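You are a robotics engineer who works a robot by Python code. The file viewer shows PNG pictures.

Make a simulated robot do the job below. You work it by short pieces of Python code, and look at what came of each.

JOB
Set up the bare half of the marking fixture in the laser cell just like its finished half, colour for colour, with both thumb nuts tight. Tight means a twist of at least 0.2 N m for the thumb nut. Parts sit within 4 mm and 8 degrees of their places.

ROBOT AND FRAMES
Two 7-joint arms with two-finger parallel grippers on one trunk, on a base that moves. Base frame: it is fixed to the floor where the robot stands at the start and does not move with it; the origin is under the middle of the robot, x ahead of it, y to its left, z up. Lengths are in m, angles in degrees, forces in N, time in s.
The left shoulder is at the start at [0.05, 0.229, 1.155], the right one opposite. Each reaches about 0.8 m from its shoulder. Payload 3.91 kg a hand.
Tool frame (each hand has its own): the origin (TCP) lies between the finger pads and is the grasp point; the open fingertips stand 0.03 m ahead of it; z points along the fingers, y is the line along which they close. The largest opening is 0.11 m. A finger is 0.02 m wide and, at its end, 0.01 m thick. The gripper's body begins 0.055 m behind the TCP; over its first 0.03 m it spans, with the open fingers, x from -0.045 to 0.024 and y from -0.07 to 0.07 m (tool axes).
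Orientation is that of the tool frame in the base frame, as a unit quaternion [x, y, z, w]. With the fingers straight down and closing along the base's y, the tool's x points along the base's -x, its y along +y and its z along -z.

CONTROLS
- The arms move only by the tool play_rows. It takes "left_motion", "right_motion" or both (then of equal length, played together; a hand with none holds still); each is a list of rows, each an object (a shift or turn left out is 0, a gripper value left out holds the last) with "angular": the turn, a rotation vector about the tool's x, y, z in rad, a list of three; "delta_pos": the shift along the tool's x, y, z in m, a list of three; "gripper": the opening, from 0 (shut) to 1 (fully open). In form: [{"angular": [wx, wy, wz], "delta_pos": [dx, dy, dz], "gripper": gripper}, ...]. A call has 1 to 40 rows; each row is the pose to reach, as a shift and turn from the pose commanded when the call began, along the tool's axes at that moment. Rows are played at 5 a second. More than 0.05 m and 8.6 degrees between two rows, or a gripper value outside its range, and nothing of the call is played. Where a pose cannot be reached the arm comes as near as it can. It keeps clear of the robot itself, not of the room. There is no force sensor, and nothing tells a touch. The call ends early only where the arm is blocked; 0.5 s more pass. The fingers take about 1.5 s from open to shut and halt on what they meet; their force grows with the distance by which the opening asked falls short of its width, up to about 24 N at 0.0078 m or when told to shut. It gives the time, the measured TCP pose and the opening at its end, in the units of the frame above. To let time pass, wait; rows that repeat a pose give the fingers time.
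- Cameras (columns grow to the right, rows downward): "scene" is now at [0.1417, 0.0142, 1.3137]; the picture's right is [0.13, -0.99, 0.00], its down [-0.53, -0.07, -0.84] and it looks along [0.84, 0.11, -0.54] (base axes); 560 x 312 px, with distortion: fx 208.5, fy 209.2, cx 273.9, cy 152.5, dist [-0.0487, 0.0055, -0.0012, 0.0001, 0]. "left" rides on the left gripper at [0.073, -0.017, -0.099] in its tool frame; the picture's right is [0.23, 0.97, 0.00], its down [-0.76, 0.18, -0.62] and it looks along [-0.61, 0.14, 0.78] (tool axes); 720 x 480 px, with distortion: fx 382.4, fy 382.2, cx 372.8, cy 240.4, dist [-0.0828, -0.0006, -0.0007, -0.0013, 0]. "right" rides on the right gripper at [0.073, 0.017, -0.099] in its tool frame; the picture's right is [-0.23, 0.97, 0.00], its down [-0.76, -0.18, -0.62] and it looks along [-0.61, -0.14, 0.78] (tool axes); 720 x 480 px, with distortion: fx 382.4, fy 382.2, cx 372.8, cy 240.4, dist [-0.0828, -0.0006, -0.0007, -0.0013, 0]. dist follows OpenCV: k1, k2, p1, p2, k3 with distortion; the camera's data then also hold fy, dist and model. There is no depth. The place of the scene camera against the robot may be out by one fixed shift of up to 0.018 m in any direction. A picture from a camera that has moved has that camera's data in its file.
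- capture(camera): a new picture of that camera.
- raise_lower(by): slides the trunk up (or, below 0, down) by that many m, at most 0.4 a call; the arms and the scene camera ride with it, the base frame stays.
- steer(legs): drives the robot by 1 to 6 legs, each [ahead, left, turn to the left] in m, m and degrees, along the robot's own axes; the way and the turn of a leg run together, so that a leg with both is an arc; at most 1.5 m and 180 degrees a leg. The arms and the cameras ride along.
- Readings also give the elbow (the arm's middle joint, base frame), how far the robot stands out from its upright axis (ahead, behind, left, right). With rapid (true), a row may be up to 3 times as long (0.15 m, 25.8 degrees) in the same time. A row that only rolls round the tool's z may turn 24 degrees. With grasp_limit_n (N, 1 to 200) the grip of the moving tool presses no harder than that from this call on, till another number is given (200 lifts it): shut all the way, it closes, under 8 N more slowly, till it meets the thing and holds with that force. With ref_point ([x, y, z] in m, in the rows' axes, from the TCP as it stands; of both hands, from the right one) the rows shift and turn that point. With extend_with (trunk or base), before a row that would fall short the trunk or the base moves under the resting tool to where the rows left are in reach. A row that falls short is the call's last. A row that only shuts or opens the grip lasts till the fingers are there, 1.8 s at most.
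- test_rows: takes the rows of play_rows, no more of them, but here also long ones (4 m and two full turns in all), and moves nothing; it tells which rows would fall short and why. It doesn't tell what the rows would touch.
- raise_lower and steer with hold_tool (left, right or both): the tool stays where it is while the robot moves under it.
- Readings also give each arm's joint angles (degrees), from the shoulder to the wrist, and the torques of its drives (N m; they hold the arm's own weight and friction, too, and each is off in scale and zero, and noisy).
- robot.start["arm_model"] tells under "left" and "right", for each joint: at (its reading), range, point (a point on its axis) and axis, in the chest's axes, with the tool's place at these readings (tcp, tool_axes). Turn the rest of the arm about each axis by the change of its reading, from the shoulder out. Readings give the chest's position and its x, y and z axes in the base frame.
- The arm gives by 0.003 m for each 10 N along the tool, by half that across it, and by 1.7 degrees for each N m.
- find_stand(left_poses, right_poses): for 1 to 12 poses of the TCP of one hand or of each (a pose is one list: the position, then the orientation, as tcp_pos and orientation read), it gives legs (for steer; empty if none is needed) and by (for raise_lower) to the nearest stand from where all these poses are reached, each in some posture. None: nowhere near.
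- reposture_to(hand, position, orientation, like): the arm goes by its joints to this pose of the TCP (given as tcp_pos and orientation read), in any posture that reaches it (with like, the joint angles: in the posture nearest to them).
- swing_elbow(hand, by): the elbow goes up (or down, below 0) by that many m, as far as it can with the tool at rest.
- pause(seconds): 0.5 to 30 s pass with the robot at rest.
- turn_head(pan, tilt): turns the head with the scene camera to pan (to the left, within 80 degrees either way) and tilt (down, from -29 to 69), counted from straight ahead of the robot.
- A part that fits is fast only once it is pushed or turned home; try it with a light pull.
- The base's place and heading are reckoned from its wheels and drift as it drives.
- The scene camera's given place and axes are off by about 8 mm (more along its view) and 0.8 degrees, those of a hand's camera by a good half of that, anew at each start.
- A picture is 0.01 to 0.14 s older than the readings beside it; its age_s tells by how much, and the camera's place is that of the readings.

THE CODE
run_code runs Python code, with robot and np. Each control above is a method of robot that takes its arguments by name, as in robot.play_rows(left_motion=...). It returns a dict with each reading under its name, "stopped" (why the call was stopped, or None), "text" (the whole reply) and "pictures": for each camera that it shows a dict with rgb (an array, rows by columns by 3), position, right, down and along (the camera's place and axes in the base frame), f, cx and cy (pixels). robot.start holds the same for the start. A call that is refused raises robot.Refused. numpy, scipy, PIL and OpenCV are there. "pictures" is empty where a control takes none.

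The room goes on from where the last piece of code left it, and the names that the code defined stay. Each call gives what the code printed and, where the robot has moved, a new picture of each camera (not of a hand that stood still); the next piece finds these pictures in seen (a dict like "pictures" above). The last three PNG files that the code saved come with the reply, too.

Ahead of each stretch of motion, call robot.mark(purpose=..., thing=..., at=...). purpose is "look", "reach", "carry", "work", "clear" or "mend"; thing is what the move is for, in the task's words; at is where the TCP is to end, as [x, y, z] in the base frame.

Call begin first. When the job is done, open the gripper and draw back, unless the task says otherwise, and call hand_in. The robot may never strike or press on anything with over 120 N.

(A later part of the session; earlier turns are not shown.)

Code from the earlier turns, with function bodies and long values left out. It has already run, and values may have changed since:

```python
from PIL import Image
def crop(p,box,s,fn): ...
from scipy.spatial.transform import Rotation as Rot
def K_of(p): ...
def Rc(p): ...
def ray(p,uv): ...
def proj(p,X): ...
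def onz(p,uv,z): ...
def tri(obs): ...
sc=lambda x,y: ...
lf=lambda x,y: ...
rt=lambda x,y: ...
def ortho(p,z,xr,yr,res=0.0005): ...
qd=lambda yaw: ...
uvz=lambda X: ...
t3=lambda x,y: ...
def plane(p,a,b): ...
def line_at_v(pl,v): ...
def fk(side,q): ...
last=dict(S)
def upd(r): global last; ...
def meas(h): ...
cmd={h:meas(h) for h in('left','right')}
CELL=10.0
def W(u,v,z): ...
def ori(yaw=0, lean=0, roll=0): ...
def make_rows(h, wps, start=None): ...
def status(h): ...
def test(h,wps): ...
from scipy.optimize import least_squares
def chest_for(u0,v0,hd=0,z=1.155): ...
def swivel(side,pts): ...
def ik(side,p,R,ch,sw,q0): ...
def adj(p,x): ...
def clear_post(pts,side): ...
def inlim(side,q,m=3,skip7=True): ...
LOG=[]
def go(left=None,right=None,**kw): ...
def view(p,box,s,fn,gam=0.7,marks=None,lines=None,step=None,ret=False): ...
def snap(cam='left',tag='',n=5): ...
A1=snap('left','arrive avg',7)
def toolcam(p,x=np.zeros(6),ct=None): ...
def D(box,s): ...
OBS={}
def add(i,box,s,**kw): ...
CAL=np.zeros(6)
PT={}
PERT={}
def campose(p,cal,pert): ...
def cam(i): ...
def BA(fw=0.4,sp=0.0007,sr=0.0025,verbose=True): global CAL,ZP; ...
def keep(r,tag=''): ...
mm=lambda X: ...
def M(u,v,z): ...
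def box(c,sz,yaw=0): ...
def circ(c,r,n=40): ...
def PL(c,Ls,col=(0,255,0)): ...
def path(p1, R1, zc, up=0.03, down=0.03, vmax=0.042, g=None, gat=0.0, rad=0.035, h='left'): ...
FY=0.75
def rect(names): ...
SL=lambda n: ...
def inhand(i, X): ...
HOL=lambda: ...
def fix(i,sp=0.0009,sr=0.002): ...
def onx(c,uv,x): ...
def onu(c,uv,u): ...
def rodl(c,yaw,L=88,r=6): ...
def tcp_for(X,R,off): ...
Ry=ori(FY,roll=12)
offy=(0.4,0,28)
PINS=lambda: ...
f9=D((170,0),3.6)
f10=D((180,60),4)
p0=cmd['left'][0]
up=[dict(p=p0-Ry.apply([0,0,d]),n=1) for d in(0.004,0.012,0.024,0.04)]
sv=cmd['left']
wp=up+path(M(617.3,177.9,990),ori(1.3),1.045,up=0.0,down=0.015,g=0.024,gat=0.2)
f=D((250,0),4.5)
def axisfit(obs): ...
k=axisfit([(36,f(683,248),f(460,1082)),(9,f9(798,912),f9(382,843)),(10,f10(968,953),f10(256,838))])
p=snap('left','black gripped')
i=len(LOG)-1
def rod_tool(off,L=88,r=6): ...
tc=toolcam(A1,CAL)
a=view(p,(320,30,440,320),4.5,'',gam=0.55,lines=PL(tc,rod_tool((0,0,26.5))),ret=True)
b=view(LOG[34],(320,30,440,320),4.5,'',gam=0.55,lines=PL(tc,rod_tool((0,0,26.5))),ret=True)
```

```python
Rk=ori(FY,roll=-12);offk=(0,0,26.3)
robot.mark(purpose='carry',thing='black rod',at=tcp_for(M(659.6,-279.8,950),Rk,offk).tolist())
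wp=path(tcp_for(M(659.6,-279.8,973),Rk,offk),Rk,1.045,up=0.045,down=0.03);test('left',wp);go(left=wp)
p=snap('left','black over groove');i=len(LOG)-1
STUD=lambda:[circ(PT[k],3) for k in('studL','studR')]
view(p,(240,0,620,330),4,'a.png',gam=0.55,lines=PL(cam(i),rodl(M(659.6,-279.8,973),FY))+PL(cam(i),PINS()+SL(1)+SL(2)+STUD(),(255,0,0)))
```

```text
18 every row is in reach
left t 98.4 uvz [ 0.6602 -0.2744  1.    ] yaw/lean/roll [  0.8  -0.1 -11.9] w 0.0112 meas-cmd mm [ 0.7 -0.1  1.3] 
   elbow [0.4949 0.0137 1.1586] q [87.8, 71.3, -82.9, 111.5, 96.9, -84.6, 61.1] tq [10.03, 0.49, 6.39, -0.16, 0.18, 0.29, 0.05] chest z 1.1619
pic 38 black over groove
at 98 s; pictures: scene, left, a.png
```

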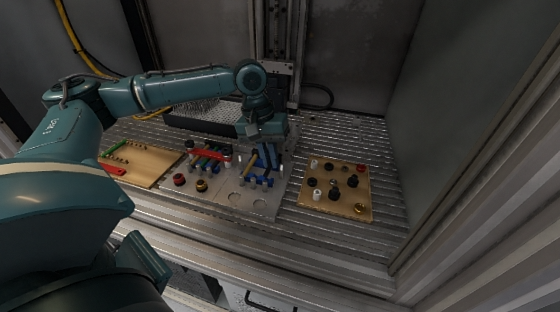

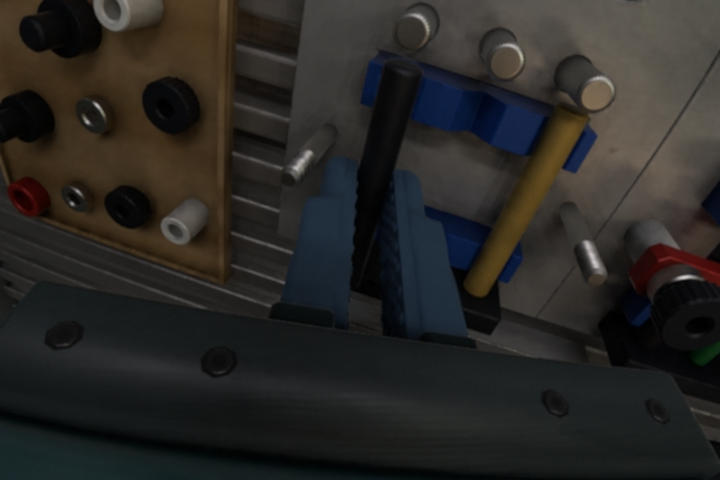

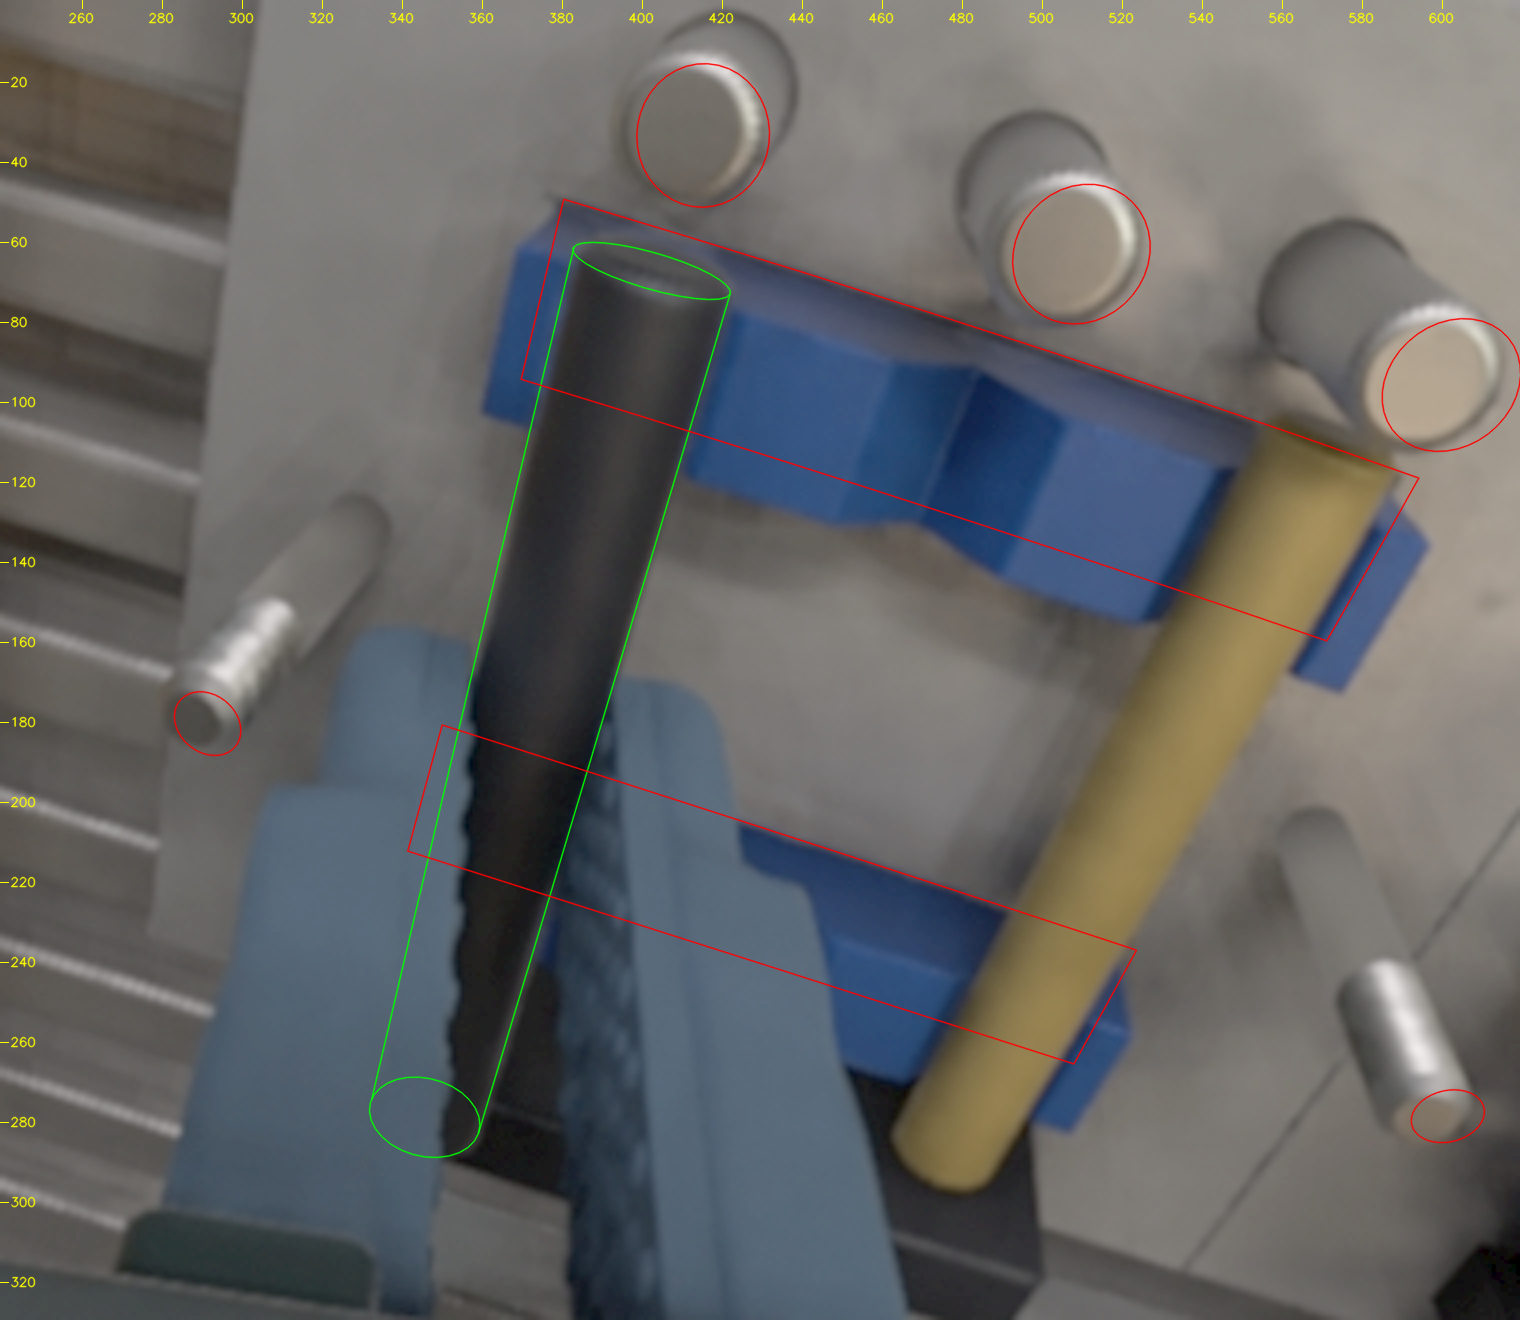

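```python
add(38,(240,0),4,bpR=(689,131),bpM=(1067,251),bpL=(1430,381),studR=(198,721),studL=(1433,1119),st2=(1492,601),s1nr=(549,195),cBR=(147,934))
add(34,(200,0),4,bpM=(425,37),bpL=(813,124),studL=(968,840),st2=(937,337),s1nl=(832,228),fnR=(1348,918));OBS[34].update(studR=(92.5,180.5))
add(35,(200,0),4,bpM=(438,80),bpL=(899,187),studL=(1057,991),st2=(1010,404));OBS[35].update(studR=(62,225.5))
go(left=[dict(p=tcp_for(M(659.7,-280.7,968),Rk,offk),n=1),dict(p=tcp_for(M(659.7,-280.7,958),Rk,offk),v=0.005),dict(p=tcp_for(M(659.7,-280.7,950),Rk,offk),v=0.003),dict(n=1)])
p=snap('left','black in groove');i=len(LOG)-1
view(p,(240,0,620,330),4,'a.png',gam=0.55)
```

```text
left t 99.9 uvz [ 0.6622 -0.2761  0.9766] yaw/lean/roll [  0.8  -0.1 -11.9] w 0.0112 meas-cmd mm [ 2.6 -0.9  0.9] 
   elbow [0.4925 0.0146 1.1521] q [85.1, 71.1, -84.0, 111.5, 94.8, -81.5, 60.8] tq [9.85, 0.45, 6.46, -0.23, 0.21, 0.35, 0.07] chest z 1.162
pic 39 black in groove
at 100 s; pictures: scene, left, a.png
```

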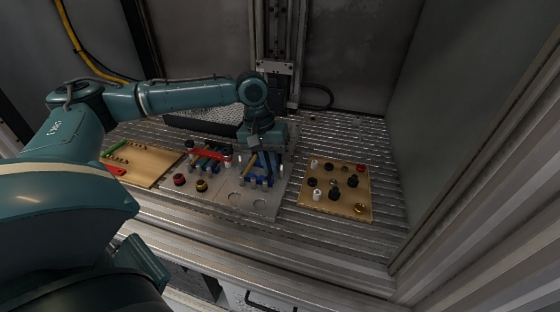

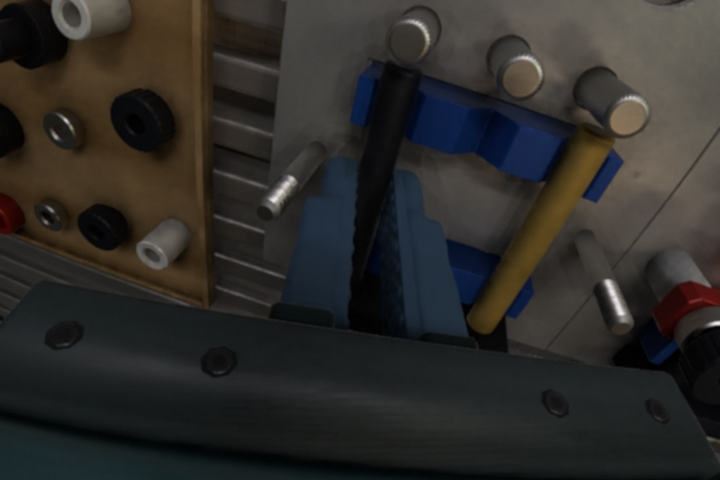

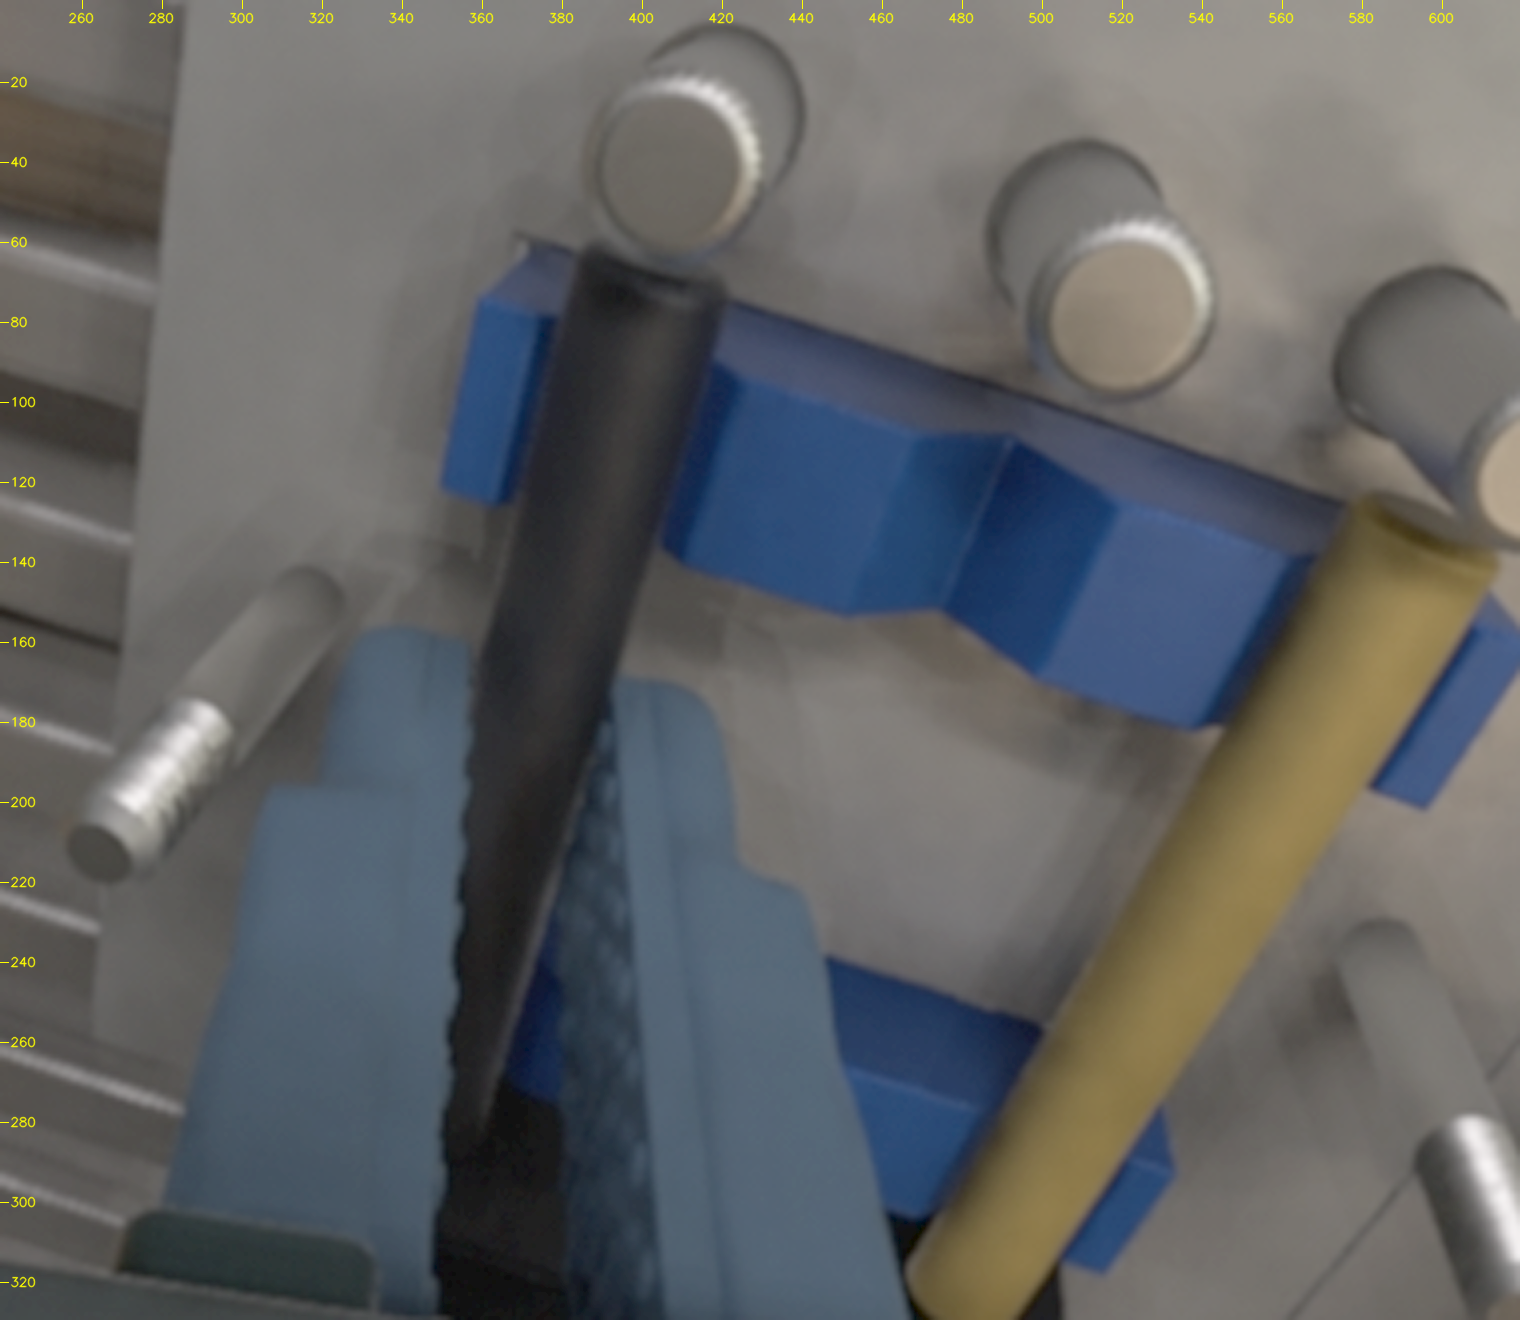

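```python
add(39,(240,0),4,bpR=(671,172),bpM=(1122,316),studR=(99,855),s1nr=(513,230),cBR=(93,1036))
f=D((250,0),4.5)
gN=onz(cam(36),f(1097,337),0.935);kN=onz(cam(36),f(683,248),0.935);print(mm(gN),mm(kN),mm(onz(cam(37),(516,89),0.935)),mm(onz(cam(37),(403,66),0.935)))
print([mm(onz(cam(9),f9(*a),0.935)) for a in[(771,1027),(381,968),(798,912),(382,843)]])
G=M(618.7,179.6,960.7)+(gN-kN);print(mm(G))
robot.mark(purpose='clear',thing='black rod',at=tcp_for(M(659.7,-273,985),Rk,offk).tolist())
go(left=[dict(g=0.017,n=1)])
robot.mark(purpose='reach',thing='green rod',at=G.tolist())
def back(dists=(0.004,0.012,0.024,0.04)):
    p0,R=cmd['left'];return [dict(p=p0-R.apply([0,0,d]),n=1) for d in dists]
def after(pre,fn):
    sv=cmd['left'];cmd['left']=make_rows('left',pre)[1]
    try: return pre+fn()
    finally: cmd['left']=sv
wp=after(back(),lambda:path(G,ori(1.1),1.045,up=0.0,down=0.035,g=0.024,gat=0.2));test('left',wp);go(left=wp)
p=snap('left','at green');i=len(LOG)-1
view(p,(300,0,560,320),4,'a.png',gam=0.55,lines=PL(tc,rod_tool((0,0,26.3))))
```

```text
[572.9 214.  935. ] [575.4 179.  935. ] [571.5 213.9 935. ] [574.3 178.7 935. ]
[array([570.1, 213.9, 935. ]), array([659.5, 216.4, 935. ]), array([573. , 178.8, 935. ]), array([661.9, 180.7, 935. ])]
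[616.2 214.6 960.7]
left t 100.5 uvz [ 0.6599 -0.2759  0.9771] yaw/lean/roll [  0.8  -0.1 -11.9] w 0.0173 meas-cmd mm [ 0.3 -0.7  1.4] 
   elbow [0.4925 0.0146 1.1521] q [85.1, 71.2, -84.0, 111.8, 94.8, -81.5, 61.0] tq [9.35, 0.83, 6.41, -0.23, 0.16, 0.24, 0.09] chest z 1.1619
22 every row is in reach
left t 105.3 uvz [0.615  0.213  0.9622] yaw/lean/roll [ 1.1 -0.   0. ] w 0.0241 meas-cmd mm [-1.1 -1.6  1.5] 
   elbow [0.3412 0.0898 1.1584] q [87.5, 103.2, -89.6, 62.8, 91.5, -88.5, -19.3] tq [1.97, -0.03, 5.64, -0.73, 0.09, 0.09, 0.05] chest z 1.1572
pic 40 at green
at 105 s; pictures: scene, left, a.png
```

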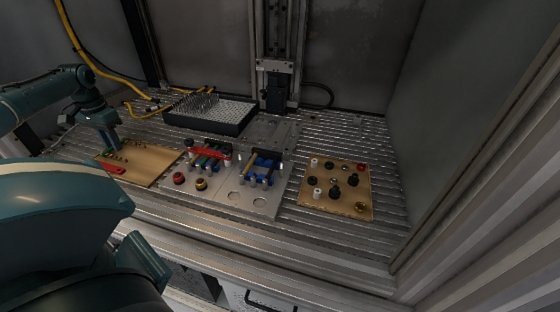

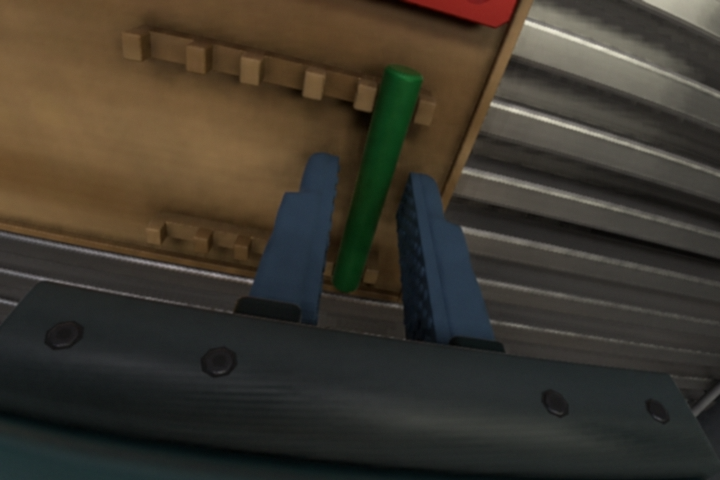

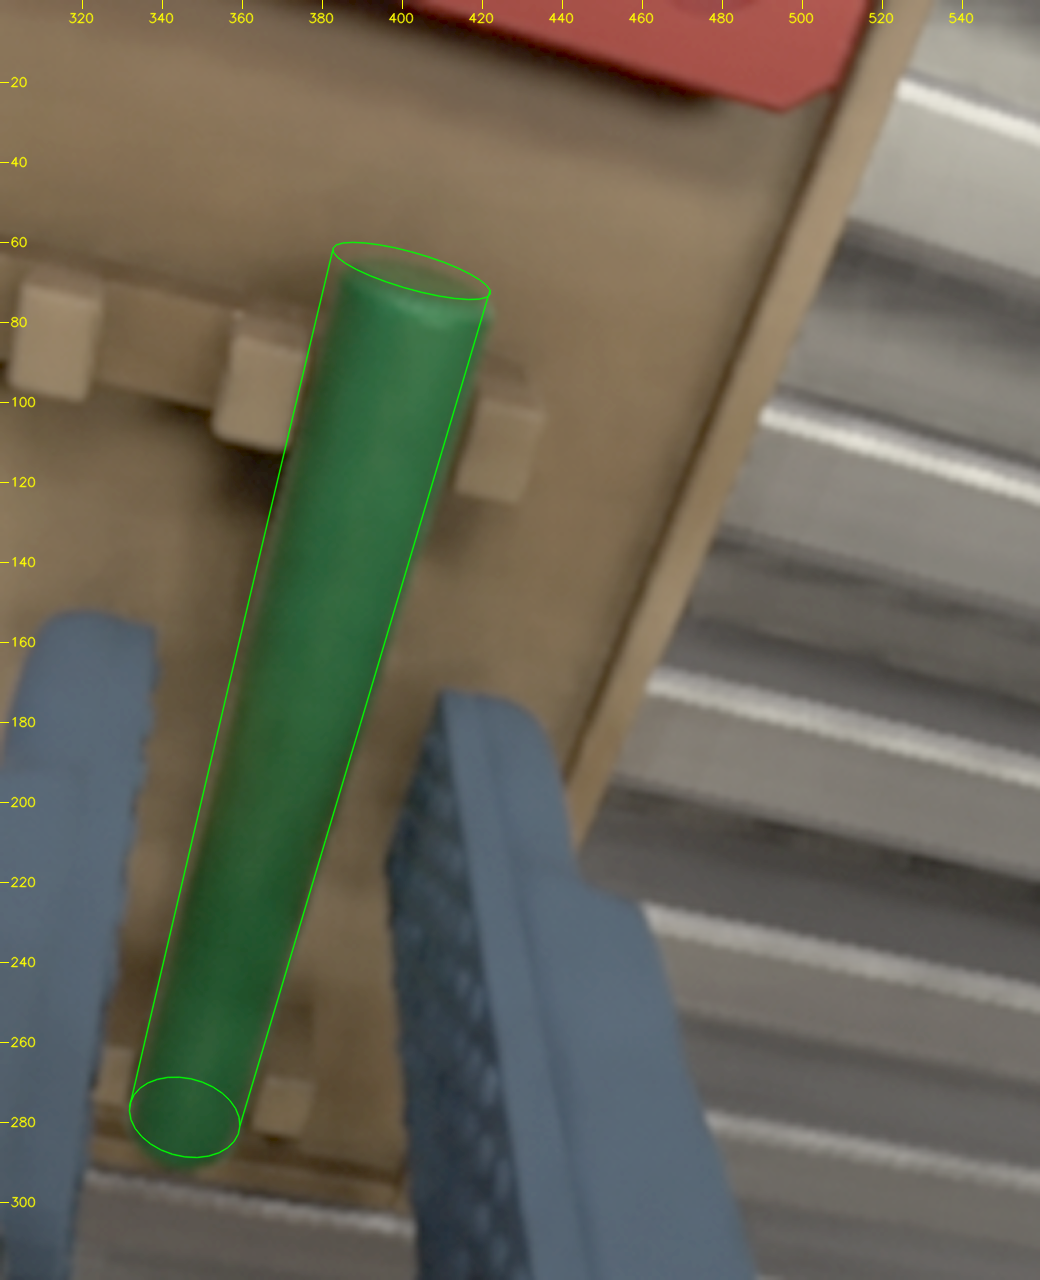

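```python
go(left=[dict(g=0.0,n=1)],grasp_limit_n=18)
assert 0.009<last['left_width']<0.013
Rg=ori(FY);offg=(-2,0,26.3)
robot.mark(purpose='carry',thing='green rod',at=tcp_for(M(659.2,-250,950),Rg,offg).tolist())
wp=path(tcp_for(M(659.2,-250.0,973),Rg,offg),Rg,1.045,up=0.045,down=0.03);go(left=wp)
p=snap('left','green over groove');i=len(LOG)-1
BA(verbose=False)
PINS=lambda:[circ(PT[k],4.5) for k in('bpR','bpM','bpL')]
for k in('bpR','bpM','bpL','studL','studR','fp1','fp2','fp3','fnR','fnL'): print(k,mm(PT[k]))
view(p,(200,0,580,330),4,'a.png',gam=0.55,lines=PL(cam(i),rodl(M(659.2,-250,973),FY))+PL(cam(i),PINS()+STUD(),(255,0,0)))
```

```text
left t 106.2 uvz [0.615  0.213  0.9621] yaw/lean/roll [ 1.1 -0.   0. ] w 0.0108 meas-cmd mm [-1.1 -1.6  1.4] 
   elbow [0.3412 0.0898 1.1584] q [87.5, 103.2, -89.6, 62.8, 91.5, -88.4, -19.3] tq [2.23, 0.49, 5.62, -0.51, 0.03, 0.1, 0.1] chest z 1.1572
left t 110.2 uvz [ 0.6589 -0.2524  0.9996] yaw/lean/roll [0.7 0.  0.1] w 0.0108 meas-cmd mm [ 1.7 -2.4  0.3] 
   elbow [0.5059 0.0035 1.1592] q [88.7, 68.6, -83.0, 111.3, 91.6, -95.7, 63.5] tq [10.16, 0.31, 6.3, -0.06, -0.03, 0.13, 0.16] chest z 1.1603
pic 41 green over groove
CAL mm [-3.2838  2.25    7.044 ] deg [ 0.1505  0.0433 -0.1663] sd [0.3604 0.2982 0.452 ] [0.1299 0.0971 0.075 ] plate [ 0.9333 -0.0002  0.0002] 0.0006414068126705352
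finger res [-1.2 -0.1 -0.1  1.1 -0.  -0.6 -0.5  1.4 -0.1 -0.6  1.5 -0.2 -1.4 -0.8  2.3  0.4 -1.7 -0.7  2.9  1. ]
6 rms 0.46 pert [0.4 0.7 0.6] [-0.04  0.02 -0.08] {'goldtop': [1.6, 0.7], 'studR': [-0.6, 1.4]}
7 rms 0.41 pert [ 0.4 -0.7 -2.7] [0.24 0.04 0.18] {'vb1fl': [-0.1, -1.3]}
8 rms 0.42 pert [-0.6 -1.2  0.3] [-0.35  0.07 -0.03] {'goldtop': [0.8, 1.5]}
9 rms 0.35 pert [ 0.7  0.5 -0.2] [ 0.04  0.01 -0.09] {}
10 rms 0.14 pert [0.1 0.4 0.2] [ 0.02 -0.04  0.06] {}
12 rms 0.58 pert [ 0.3  0.1 -0.1] [-0.05 -0.12 -0.11] {'cBR': [-0.2, -2.2]}
14 rms 0.27 pert [-0.3 -0.1  0.7] [-0.01  0.02  0.1 ] {}
15 rms 0.31 pert [ 1.   0.2 -0.6] [-0.04 -0.04  0.15] {}
16 rms 0.67 pert [-0.2  0.8 -0.9] [-0.18 -0.01 -0.04] {'s1fl': [-0.1, -1.7], 'studL': [-0.2, 1.6]}
18 rms 0.32 pert [-0.8 -1.4  0. ] [ 0.1   0.01 -0.16] {}
19 rms 0.24 pert [-0.5 -1.1  1. ] [ 0.01  0.01 -0.07] {}
20 rms 0.15 pert [-0.2 -1.   0.1] [-0.02  0.01  0.  ] {}
21 rms 0.42 pert [-0.1  0.1 -0.1] [-0.02 -0.06 -0.02] {'spA': [0.6, -1.3]}
23 rms 0.25 pert [-0.6  0.4 -0.1] [ 0.11  0.03 -0.04] {}
24 rms 0.17 pert [-0.6 -0.  -1.1] [ 0.1   0.14 -0.14] {}
26 rms 0.33 pert [0.9 0.3 0.5] [-0.11 -0.04  0.03] {}
27 rms 0.22 pert [ 0.6  0.1 -0.1] [ 0.05 -0.01 -0.1 ] {}
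28 rms 0.12 pert [0.9 0.7 0.4] [-0.   -0.01  0.02] {}
29 rms 0.24 pert [-0.3 -0.4 -0.2] [0.01 0.04 0.07] {}
30 rms 0.39 pert [-0.6 -0.8 -0.3] [ 0.02  0.03 -0.1 ] {}
34 rms 0.32 pert [-0.5 -0.3 -0.5] [-0.08 -0.03  0.34] {}
35 rms 0.34 pert [-0.   0.2  1.5] [-0.09 -0.04  0.08] {}
38 rms 0.47 pert [-0.1  1.  -0.1] [0.12 0.02 0.07] {}
39 rms 0.24 pert [0.3 0.6 0.5] [ 0.04 -0.1  -0.02] {}
bpR [ 606.9 -280.1  964.7]
bpM [ 606.4 -250.5  965.6]
bpL [ 605.8 -222.2  968.1]
studL [ 657.9 -194.   981.8]
studR [ 659.4 -305.7  982. ]
fp1 [ 605.2 -129.9  962.7]
fp2 [605.3 -99.5 962.1]
fp3 [604.6 -70.7 963.1]
fnR [ 657.1 -155.8  989.4]
fnL [655.4 -46.2 990.6]
at 110 s; pictures: scene, left, a.png
```

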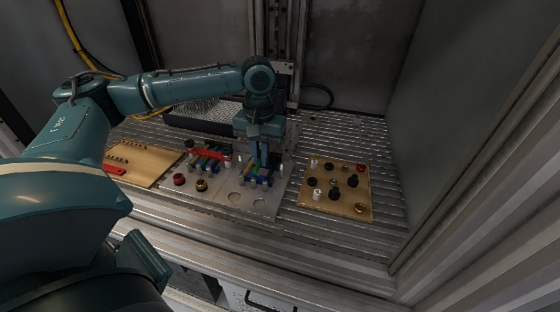

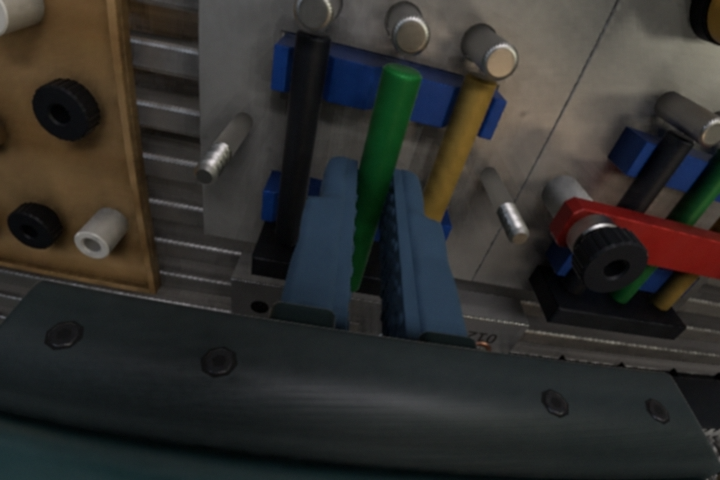

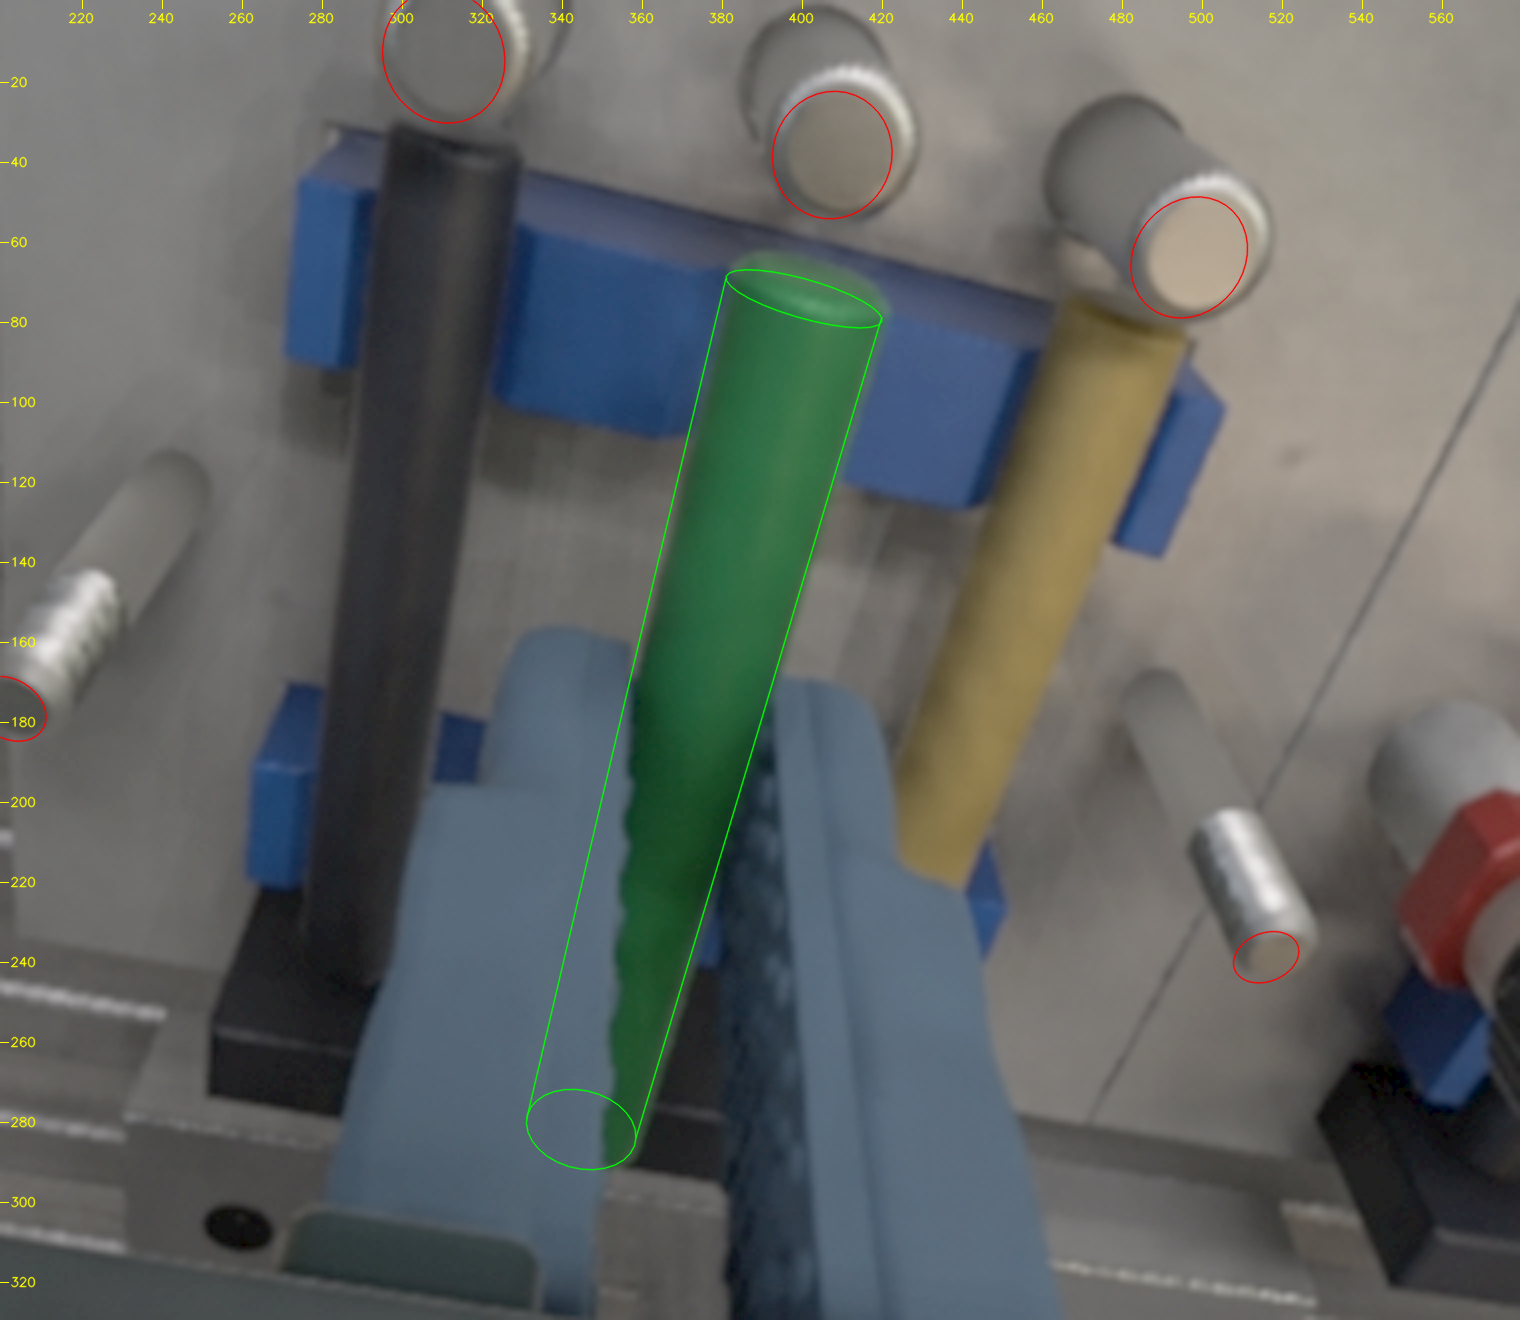

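```python
add(41,(200,0),4,bpM=(838,152),bpL=(1195,256),studL=(1272,958),st2=(1294,456),s1nr=(324,121),bh=(238,1227),cBR=(15,935),clB=(1085,1122))
OBS[41].update(studR=(204.5,177),nutA=(60.5,112.5),spA=(92,245),nutB=(30,229))
offg=(-1,0,26.5)
go(left=[dict(p=tcp_for(M(659.1,-250.0,968),Rg,offg),n=1),dict(p=tcp_for(M(659.1,-250.0,958),Rg,offg),v=0.005),dict(p=tcp_for(M(659.1,-250.0,949.8),Rg,offg),v=0.003),dict(n=1)])
p=snap('left','green in groove');i=len(LOG)-1
view(p,(160,0,580,330),3.7,'a.png',gam=0.55)
def zon(c,uv,X):
    # height at which the ray passes the vertical through X
    d=ray(c,uv);o=c['position'];t=((X-o)[:2]@d[:2])/(d[:2]@d[:2]);P=o+t*d;return round(P[2]*1e3,1),round(np.linalg.norm((P-X)[:2])*1e3,1)
fix(41)
for j in(27,30,34,35,38,39,41):
    print(j,[(k,zon(cam(j),OBS[j][k],PT[h])) for k,h in(('bpR','hR'),('bpM','hM'),('bpL','hL')) if k in OBS[j]])
sh=Rot.from_euler('z',CELL+FY,degrees=True).apply([0,0.15,0])
for j in(6,7,8,19,30): print(j,[(k,zon(cam(j),OBS[j][k],PT[h]+sh)) for k,h in(('fp1','hR'),('fp2','hM'),('fp3','hL')) if k in OBS[j]])
```

```text
left t 111.8 uvz [ 0.658  -0.2507  0.9764] yaw/lean/roll [0.7 0.  0.1] w 0.0108 meas-cmd mm [-0.1 -0.7  0.1] 
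   elbow [0.5023 0.0035 1.1531] q [86.1, 69.0, -84.0, 111.7, 89.5, -92.8, 63.3] tq [10.03, 0.2, 6.45, -0.11, -0.03, 0.1, 0.17] chest z 1.1603
pic 42 green in groove
fix 41 [ 0.3 -0.4 -0.1] [-0.09 -0.14 -0.04] {'bpM': [0.3, 0.2], 'bpL': [0.5, -0.1], 'studL': [0.2, -0.5], 'st2': [-1.3, 1.0], 's1nr': [0.0, 0.7], 'bh': [-0.3, -0.2], 'cBR': [0.4, -0.3], 'clB': [1.0, -0.3], 'studR': [-1.3, -0.6], 'nutA': [0.6, 1.2], 'spA': [-0.2, -1.6], 'nutB': [-1.0, 0.7]}
27 [('bpR', (np.float64(964.5), np.float64(0.3)))]
30 [('bpM', (np.float64(965.6), np.float64(0.1)))]
34 [('bpM', (np.float64(966.5), np.float64(0.2))), ('bpL', (np.float64(963.5), np.float64(0.1)))]
35 [('bpM', (np.float64(964.8), np.float64(0.2))), ('bpL', (np.float64(964.5), np.float64(0.2)))]
38 [('bpR', (np.float64(963.3), np.float64(0.1))), ('bpM', (np.float64(965.4), np.float64(0.2))), ('bpL', (np.float64(964.1), np.float64(0.2)))]
39 [('bpR', (np.float64(963.5), np.float64(0.3))), ('bpM', (np.float64(965.6), np.float64(0.1)))]
41 [('bpM', (np.float64(965.2), np.float64(0.1))), ('bpL', (np.float64(963.8), np.float64(0.3)))]
6 [('fp1', (np.float64(963.6), np.float64(0.2))), ('fp2', (np.float64(963.6), np.float64(0.0))), ('fp3', (np.float64(963.2), np.float64(0.1)))]
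7 [('fp1', (np.float64(963.5), np.float64(0.1))), ('fp2', (np.float64(963.4), np.float64(1.1))), ('fp3', (np.float64(963.3), np.float64(0.4)))]
8 [('fp1', (np.float64(962.9), np.float64(0.5))), ('fp2', (np.float64(963.3), np.float64(0.4))), ('fp3', (np.float64(962.8), np.float64(0.4)))]
19 [('fp1', (np.float64(963.1), np.float64(0.0)))]
30 [('fp1', (np.float64(963.0), np.float64(0.2))), ('fp2', (np.float64(963.1), np.float64(0.2))), ('fp3', (np.float64(963.2), np.float64(0.3)))]
at 112 s; pictures: scene, left, a.png
```

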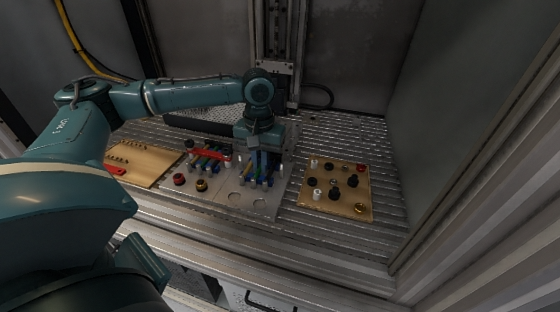

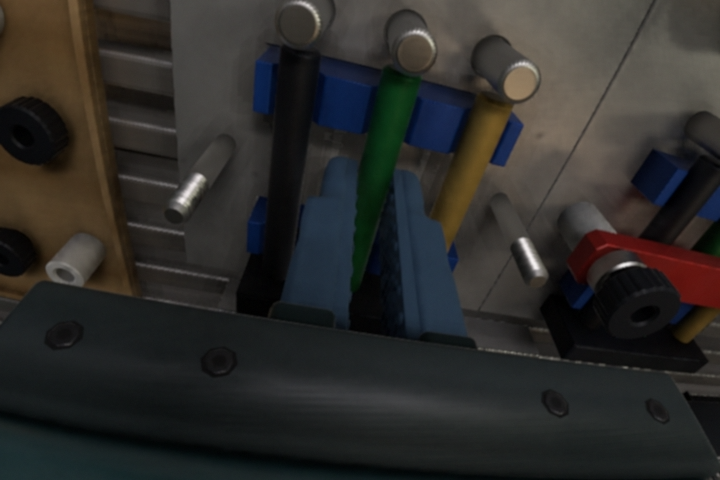

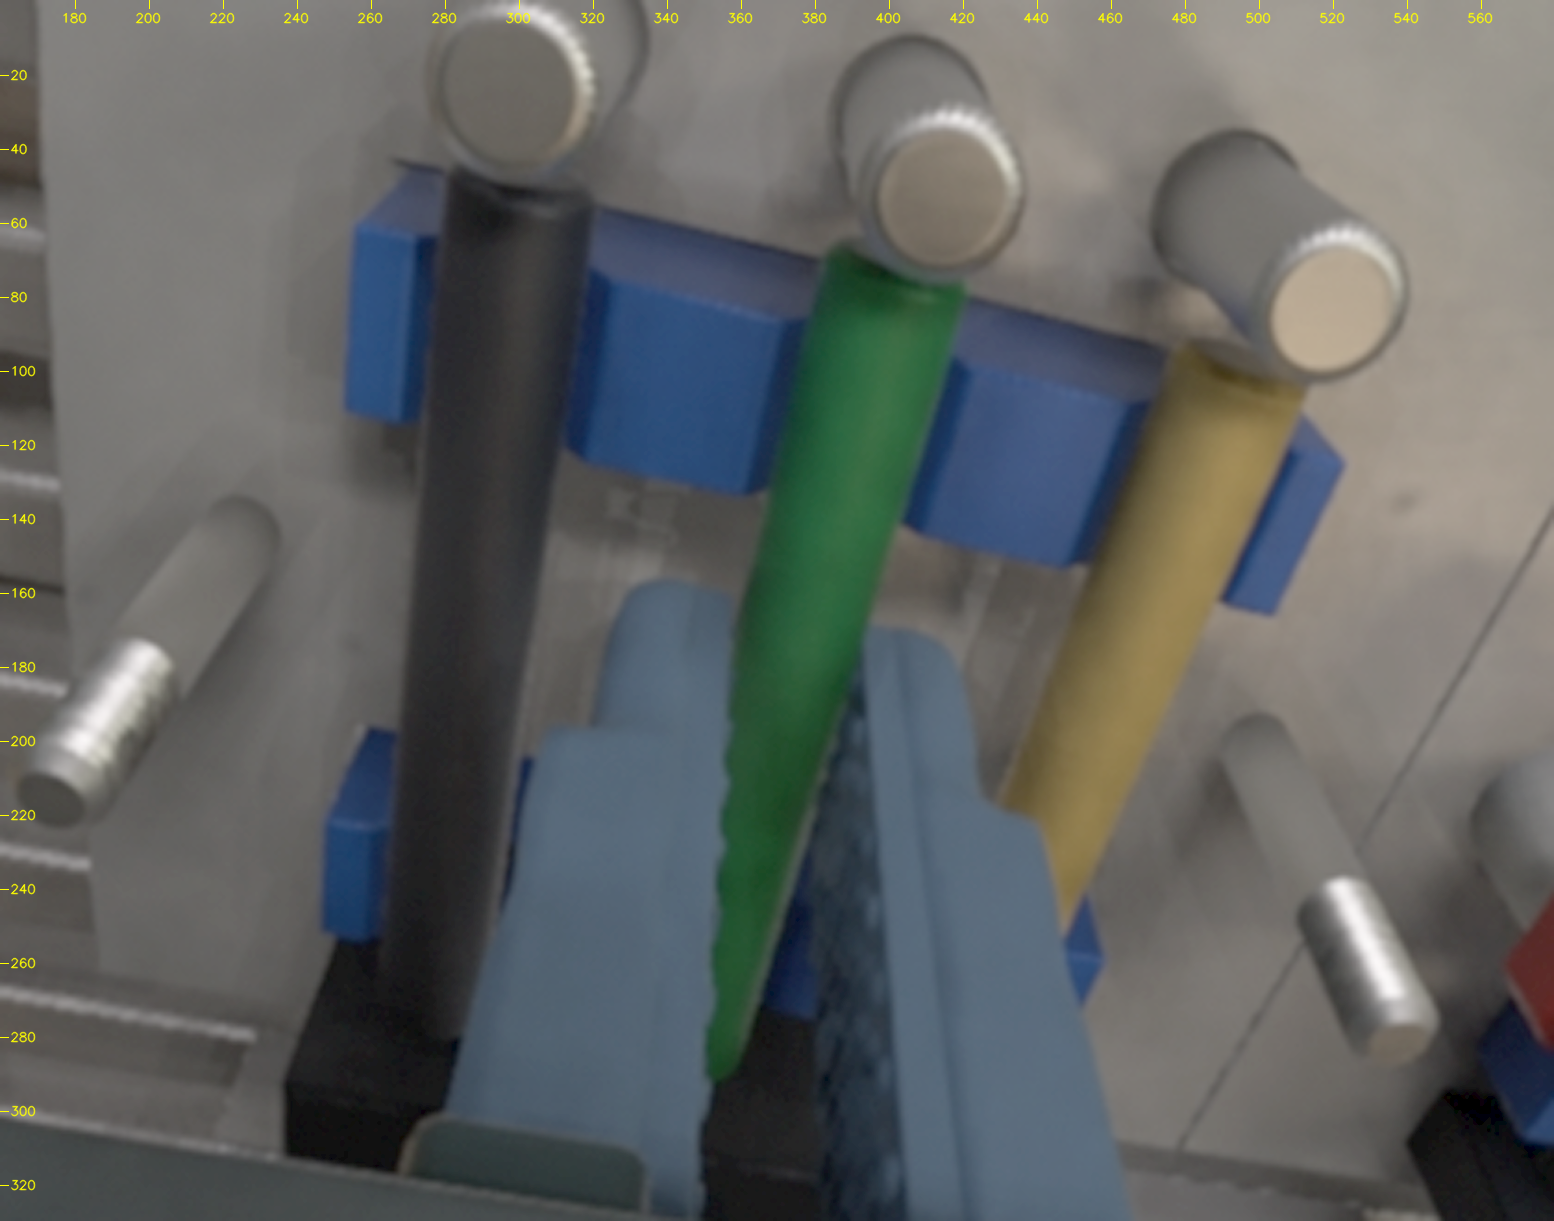

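```python
add(42,(160,0),3.7,bpR=(508,91),bpM=(941,200),bpL=(1331,310),studL=(1396,1041),studR=(49,799),st2=(1406,500),s1nr=(388,157),cBR=(102,975),clB=(1178,1153))
fix(42);PERT[31]=np.zeros(6)
OBS[31]={'pL':(404.3,55.5),'clF':(556,5),'fp1':(598.5,252.5),'fp2':(658,267)};fix(31)
rows=[]
for j in(31,30,42,39,35):
    row=[]
    for h in('hR','hM','hL'):
        X=PT[h];c=cam(j);m=proj(c,X+[0,0,0.017])
        L=PL(c,[circ(X,6.9)],(255,0,0))+PL(c,[circ(X+[0,0,0.030],4.5),circ(X+[0,0,0.0285],6)])
        x0=int(np.clip(m[0]-42,0,720-84));y0=int(np.clip(m[1]-40,0,400))
        row.append(view(LOG[j],(x0,y0,x0+84,y0+80),4,'',gam=0.55,lines=L,ret=True,step=200))
    rows.append(np.vstack(row))
Image.fromarray(np.hstack(rows)).save('a.png')
```

```text
fix 42 [-0.4  0.1  0.1] [-0.02  0.11 -0.15] {'bpR': [0.1, 0.1], 'bpM': [-0.2, -0.4], 'bpL': [0.5, 0.1], 'studL': [0.1, 0.3], 'studR': [-0.1, 0.0], 'st2': [-0.9, 0.6], 's1nr': [0.1, 0.3], 'cBR': [-0.9, -0.9], 'clB': [1.5, -1.5]}
fix 31 [-0.  -0.2  0.5] [-0.03 -0.06  0.29] {'pL': [-0.6, -0.3], 'clF': [-0.2, 0.8], 'fp1': [0.5, 0.3], 'fp2': [0.4, -1.0]}
at 112 s; pictures: a.png
```

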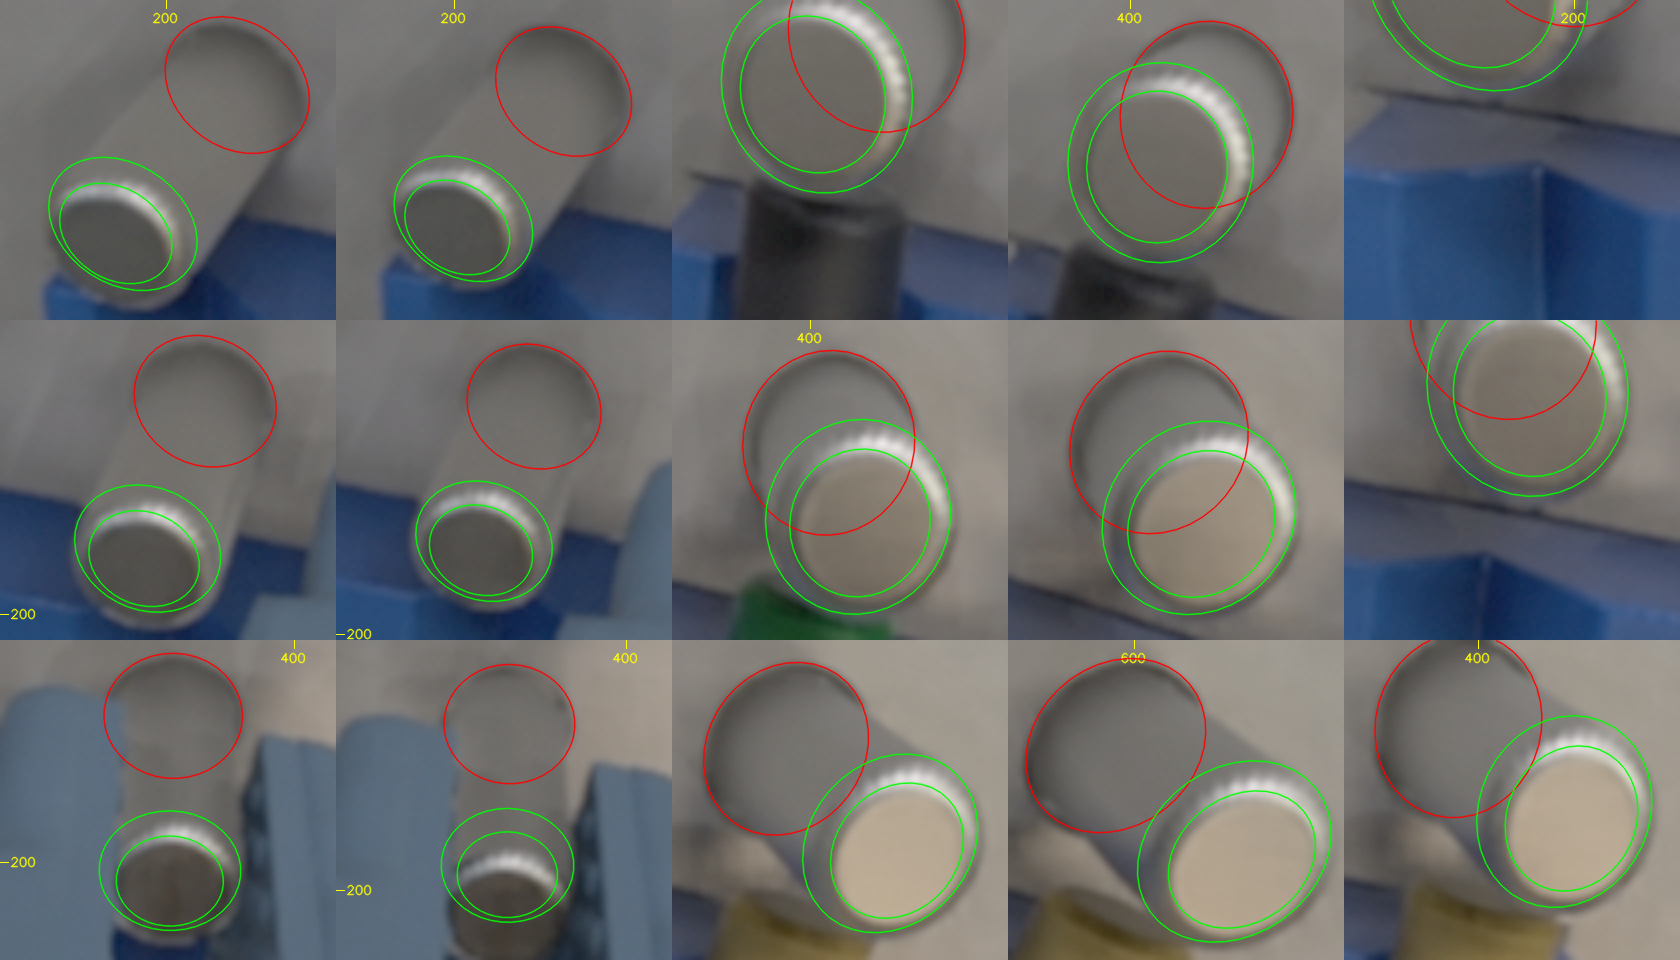

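```python
robot.mark(purpose='clear',thing='green rod',at=M(658,-250,1020).tolist())
go(left=[dict(g=0.018,n=1)])
robot.mark(purpose='reach',thing='white spacer',at=M(630.4,-401.8,964).tolist())
wp=path(M(630.4,-401.8,964),ori(-90),1.035,up=0.045,down=0.04,g=0.034,gat=0.2);test('left',wp);go(left=wp)
p=snap('left','at spB');i=len(LOG)-1
view(p,(270,100,470,260),6,'a.png',gam=0.55,lines=PL(cam(i),[circ(PT['spB'],9),circ(PT['spB'],5),circ(PT['spB']-[0,0,0.021],9.5)]))
```

```text
left t 112.4 uvz [ 0.658  -0.2507  0.9763] yaw/lean/roll [0.7 0.  0.1] w 0.0181 meas-cmd mm [-0.1 -0.7  0. ] 
   elbow [0.5023 0.0035 1.1531] q [86.0, 69.0, -84.0, 111.7, 89.5, -92.8, 63.3] tq [9.95, 0.23, 6.42, -0.36, 0.06, 0.06, 0.13] chest z 1.1603
17 every row is in reach
left t 116.1 uvz [ 0.6298 -0.4032  0.9649] yaw/lean/roll [-90.   -0.2   0. ] w 0.0339 meas-cmd mm [-0.6 -1.4  0.9] 
   elbow [ 0.577  -0.1095  1.1432] q [85.9, 43.8, -85.9, 107.5, 87.6, -92.3, -6.4] tq [12.55, -0.44, 6.35, -0.46, -0.05, 0.16, 0.12] chest z 1.1597
pic 43 at spB
at 116 s; pictures: scene, left, a.png
```

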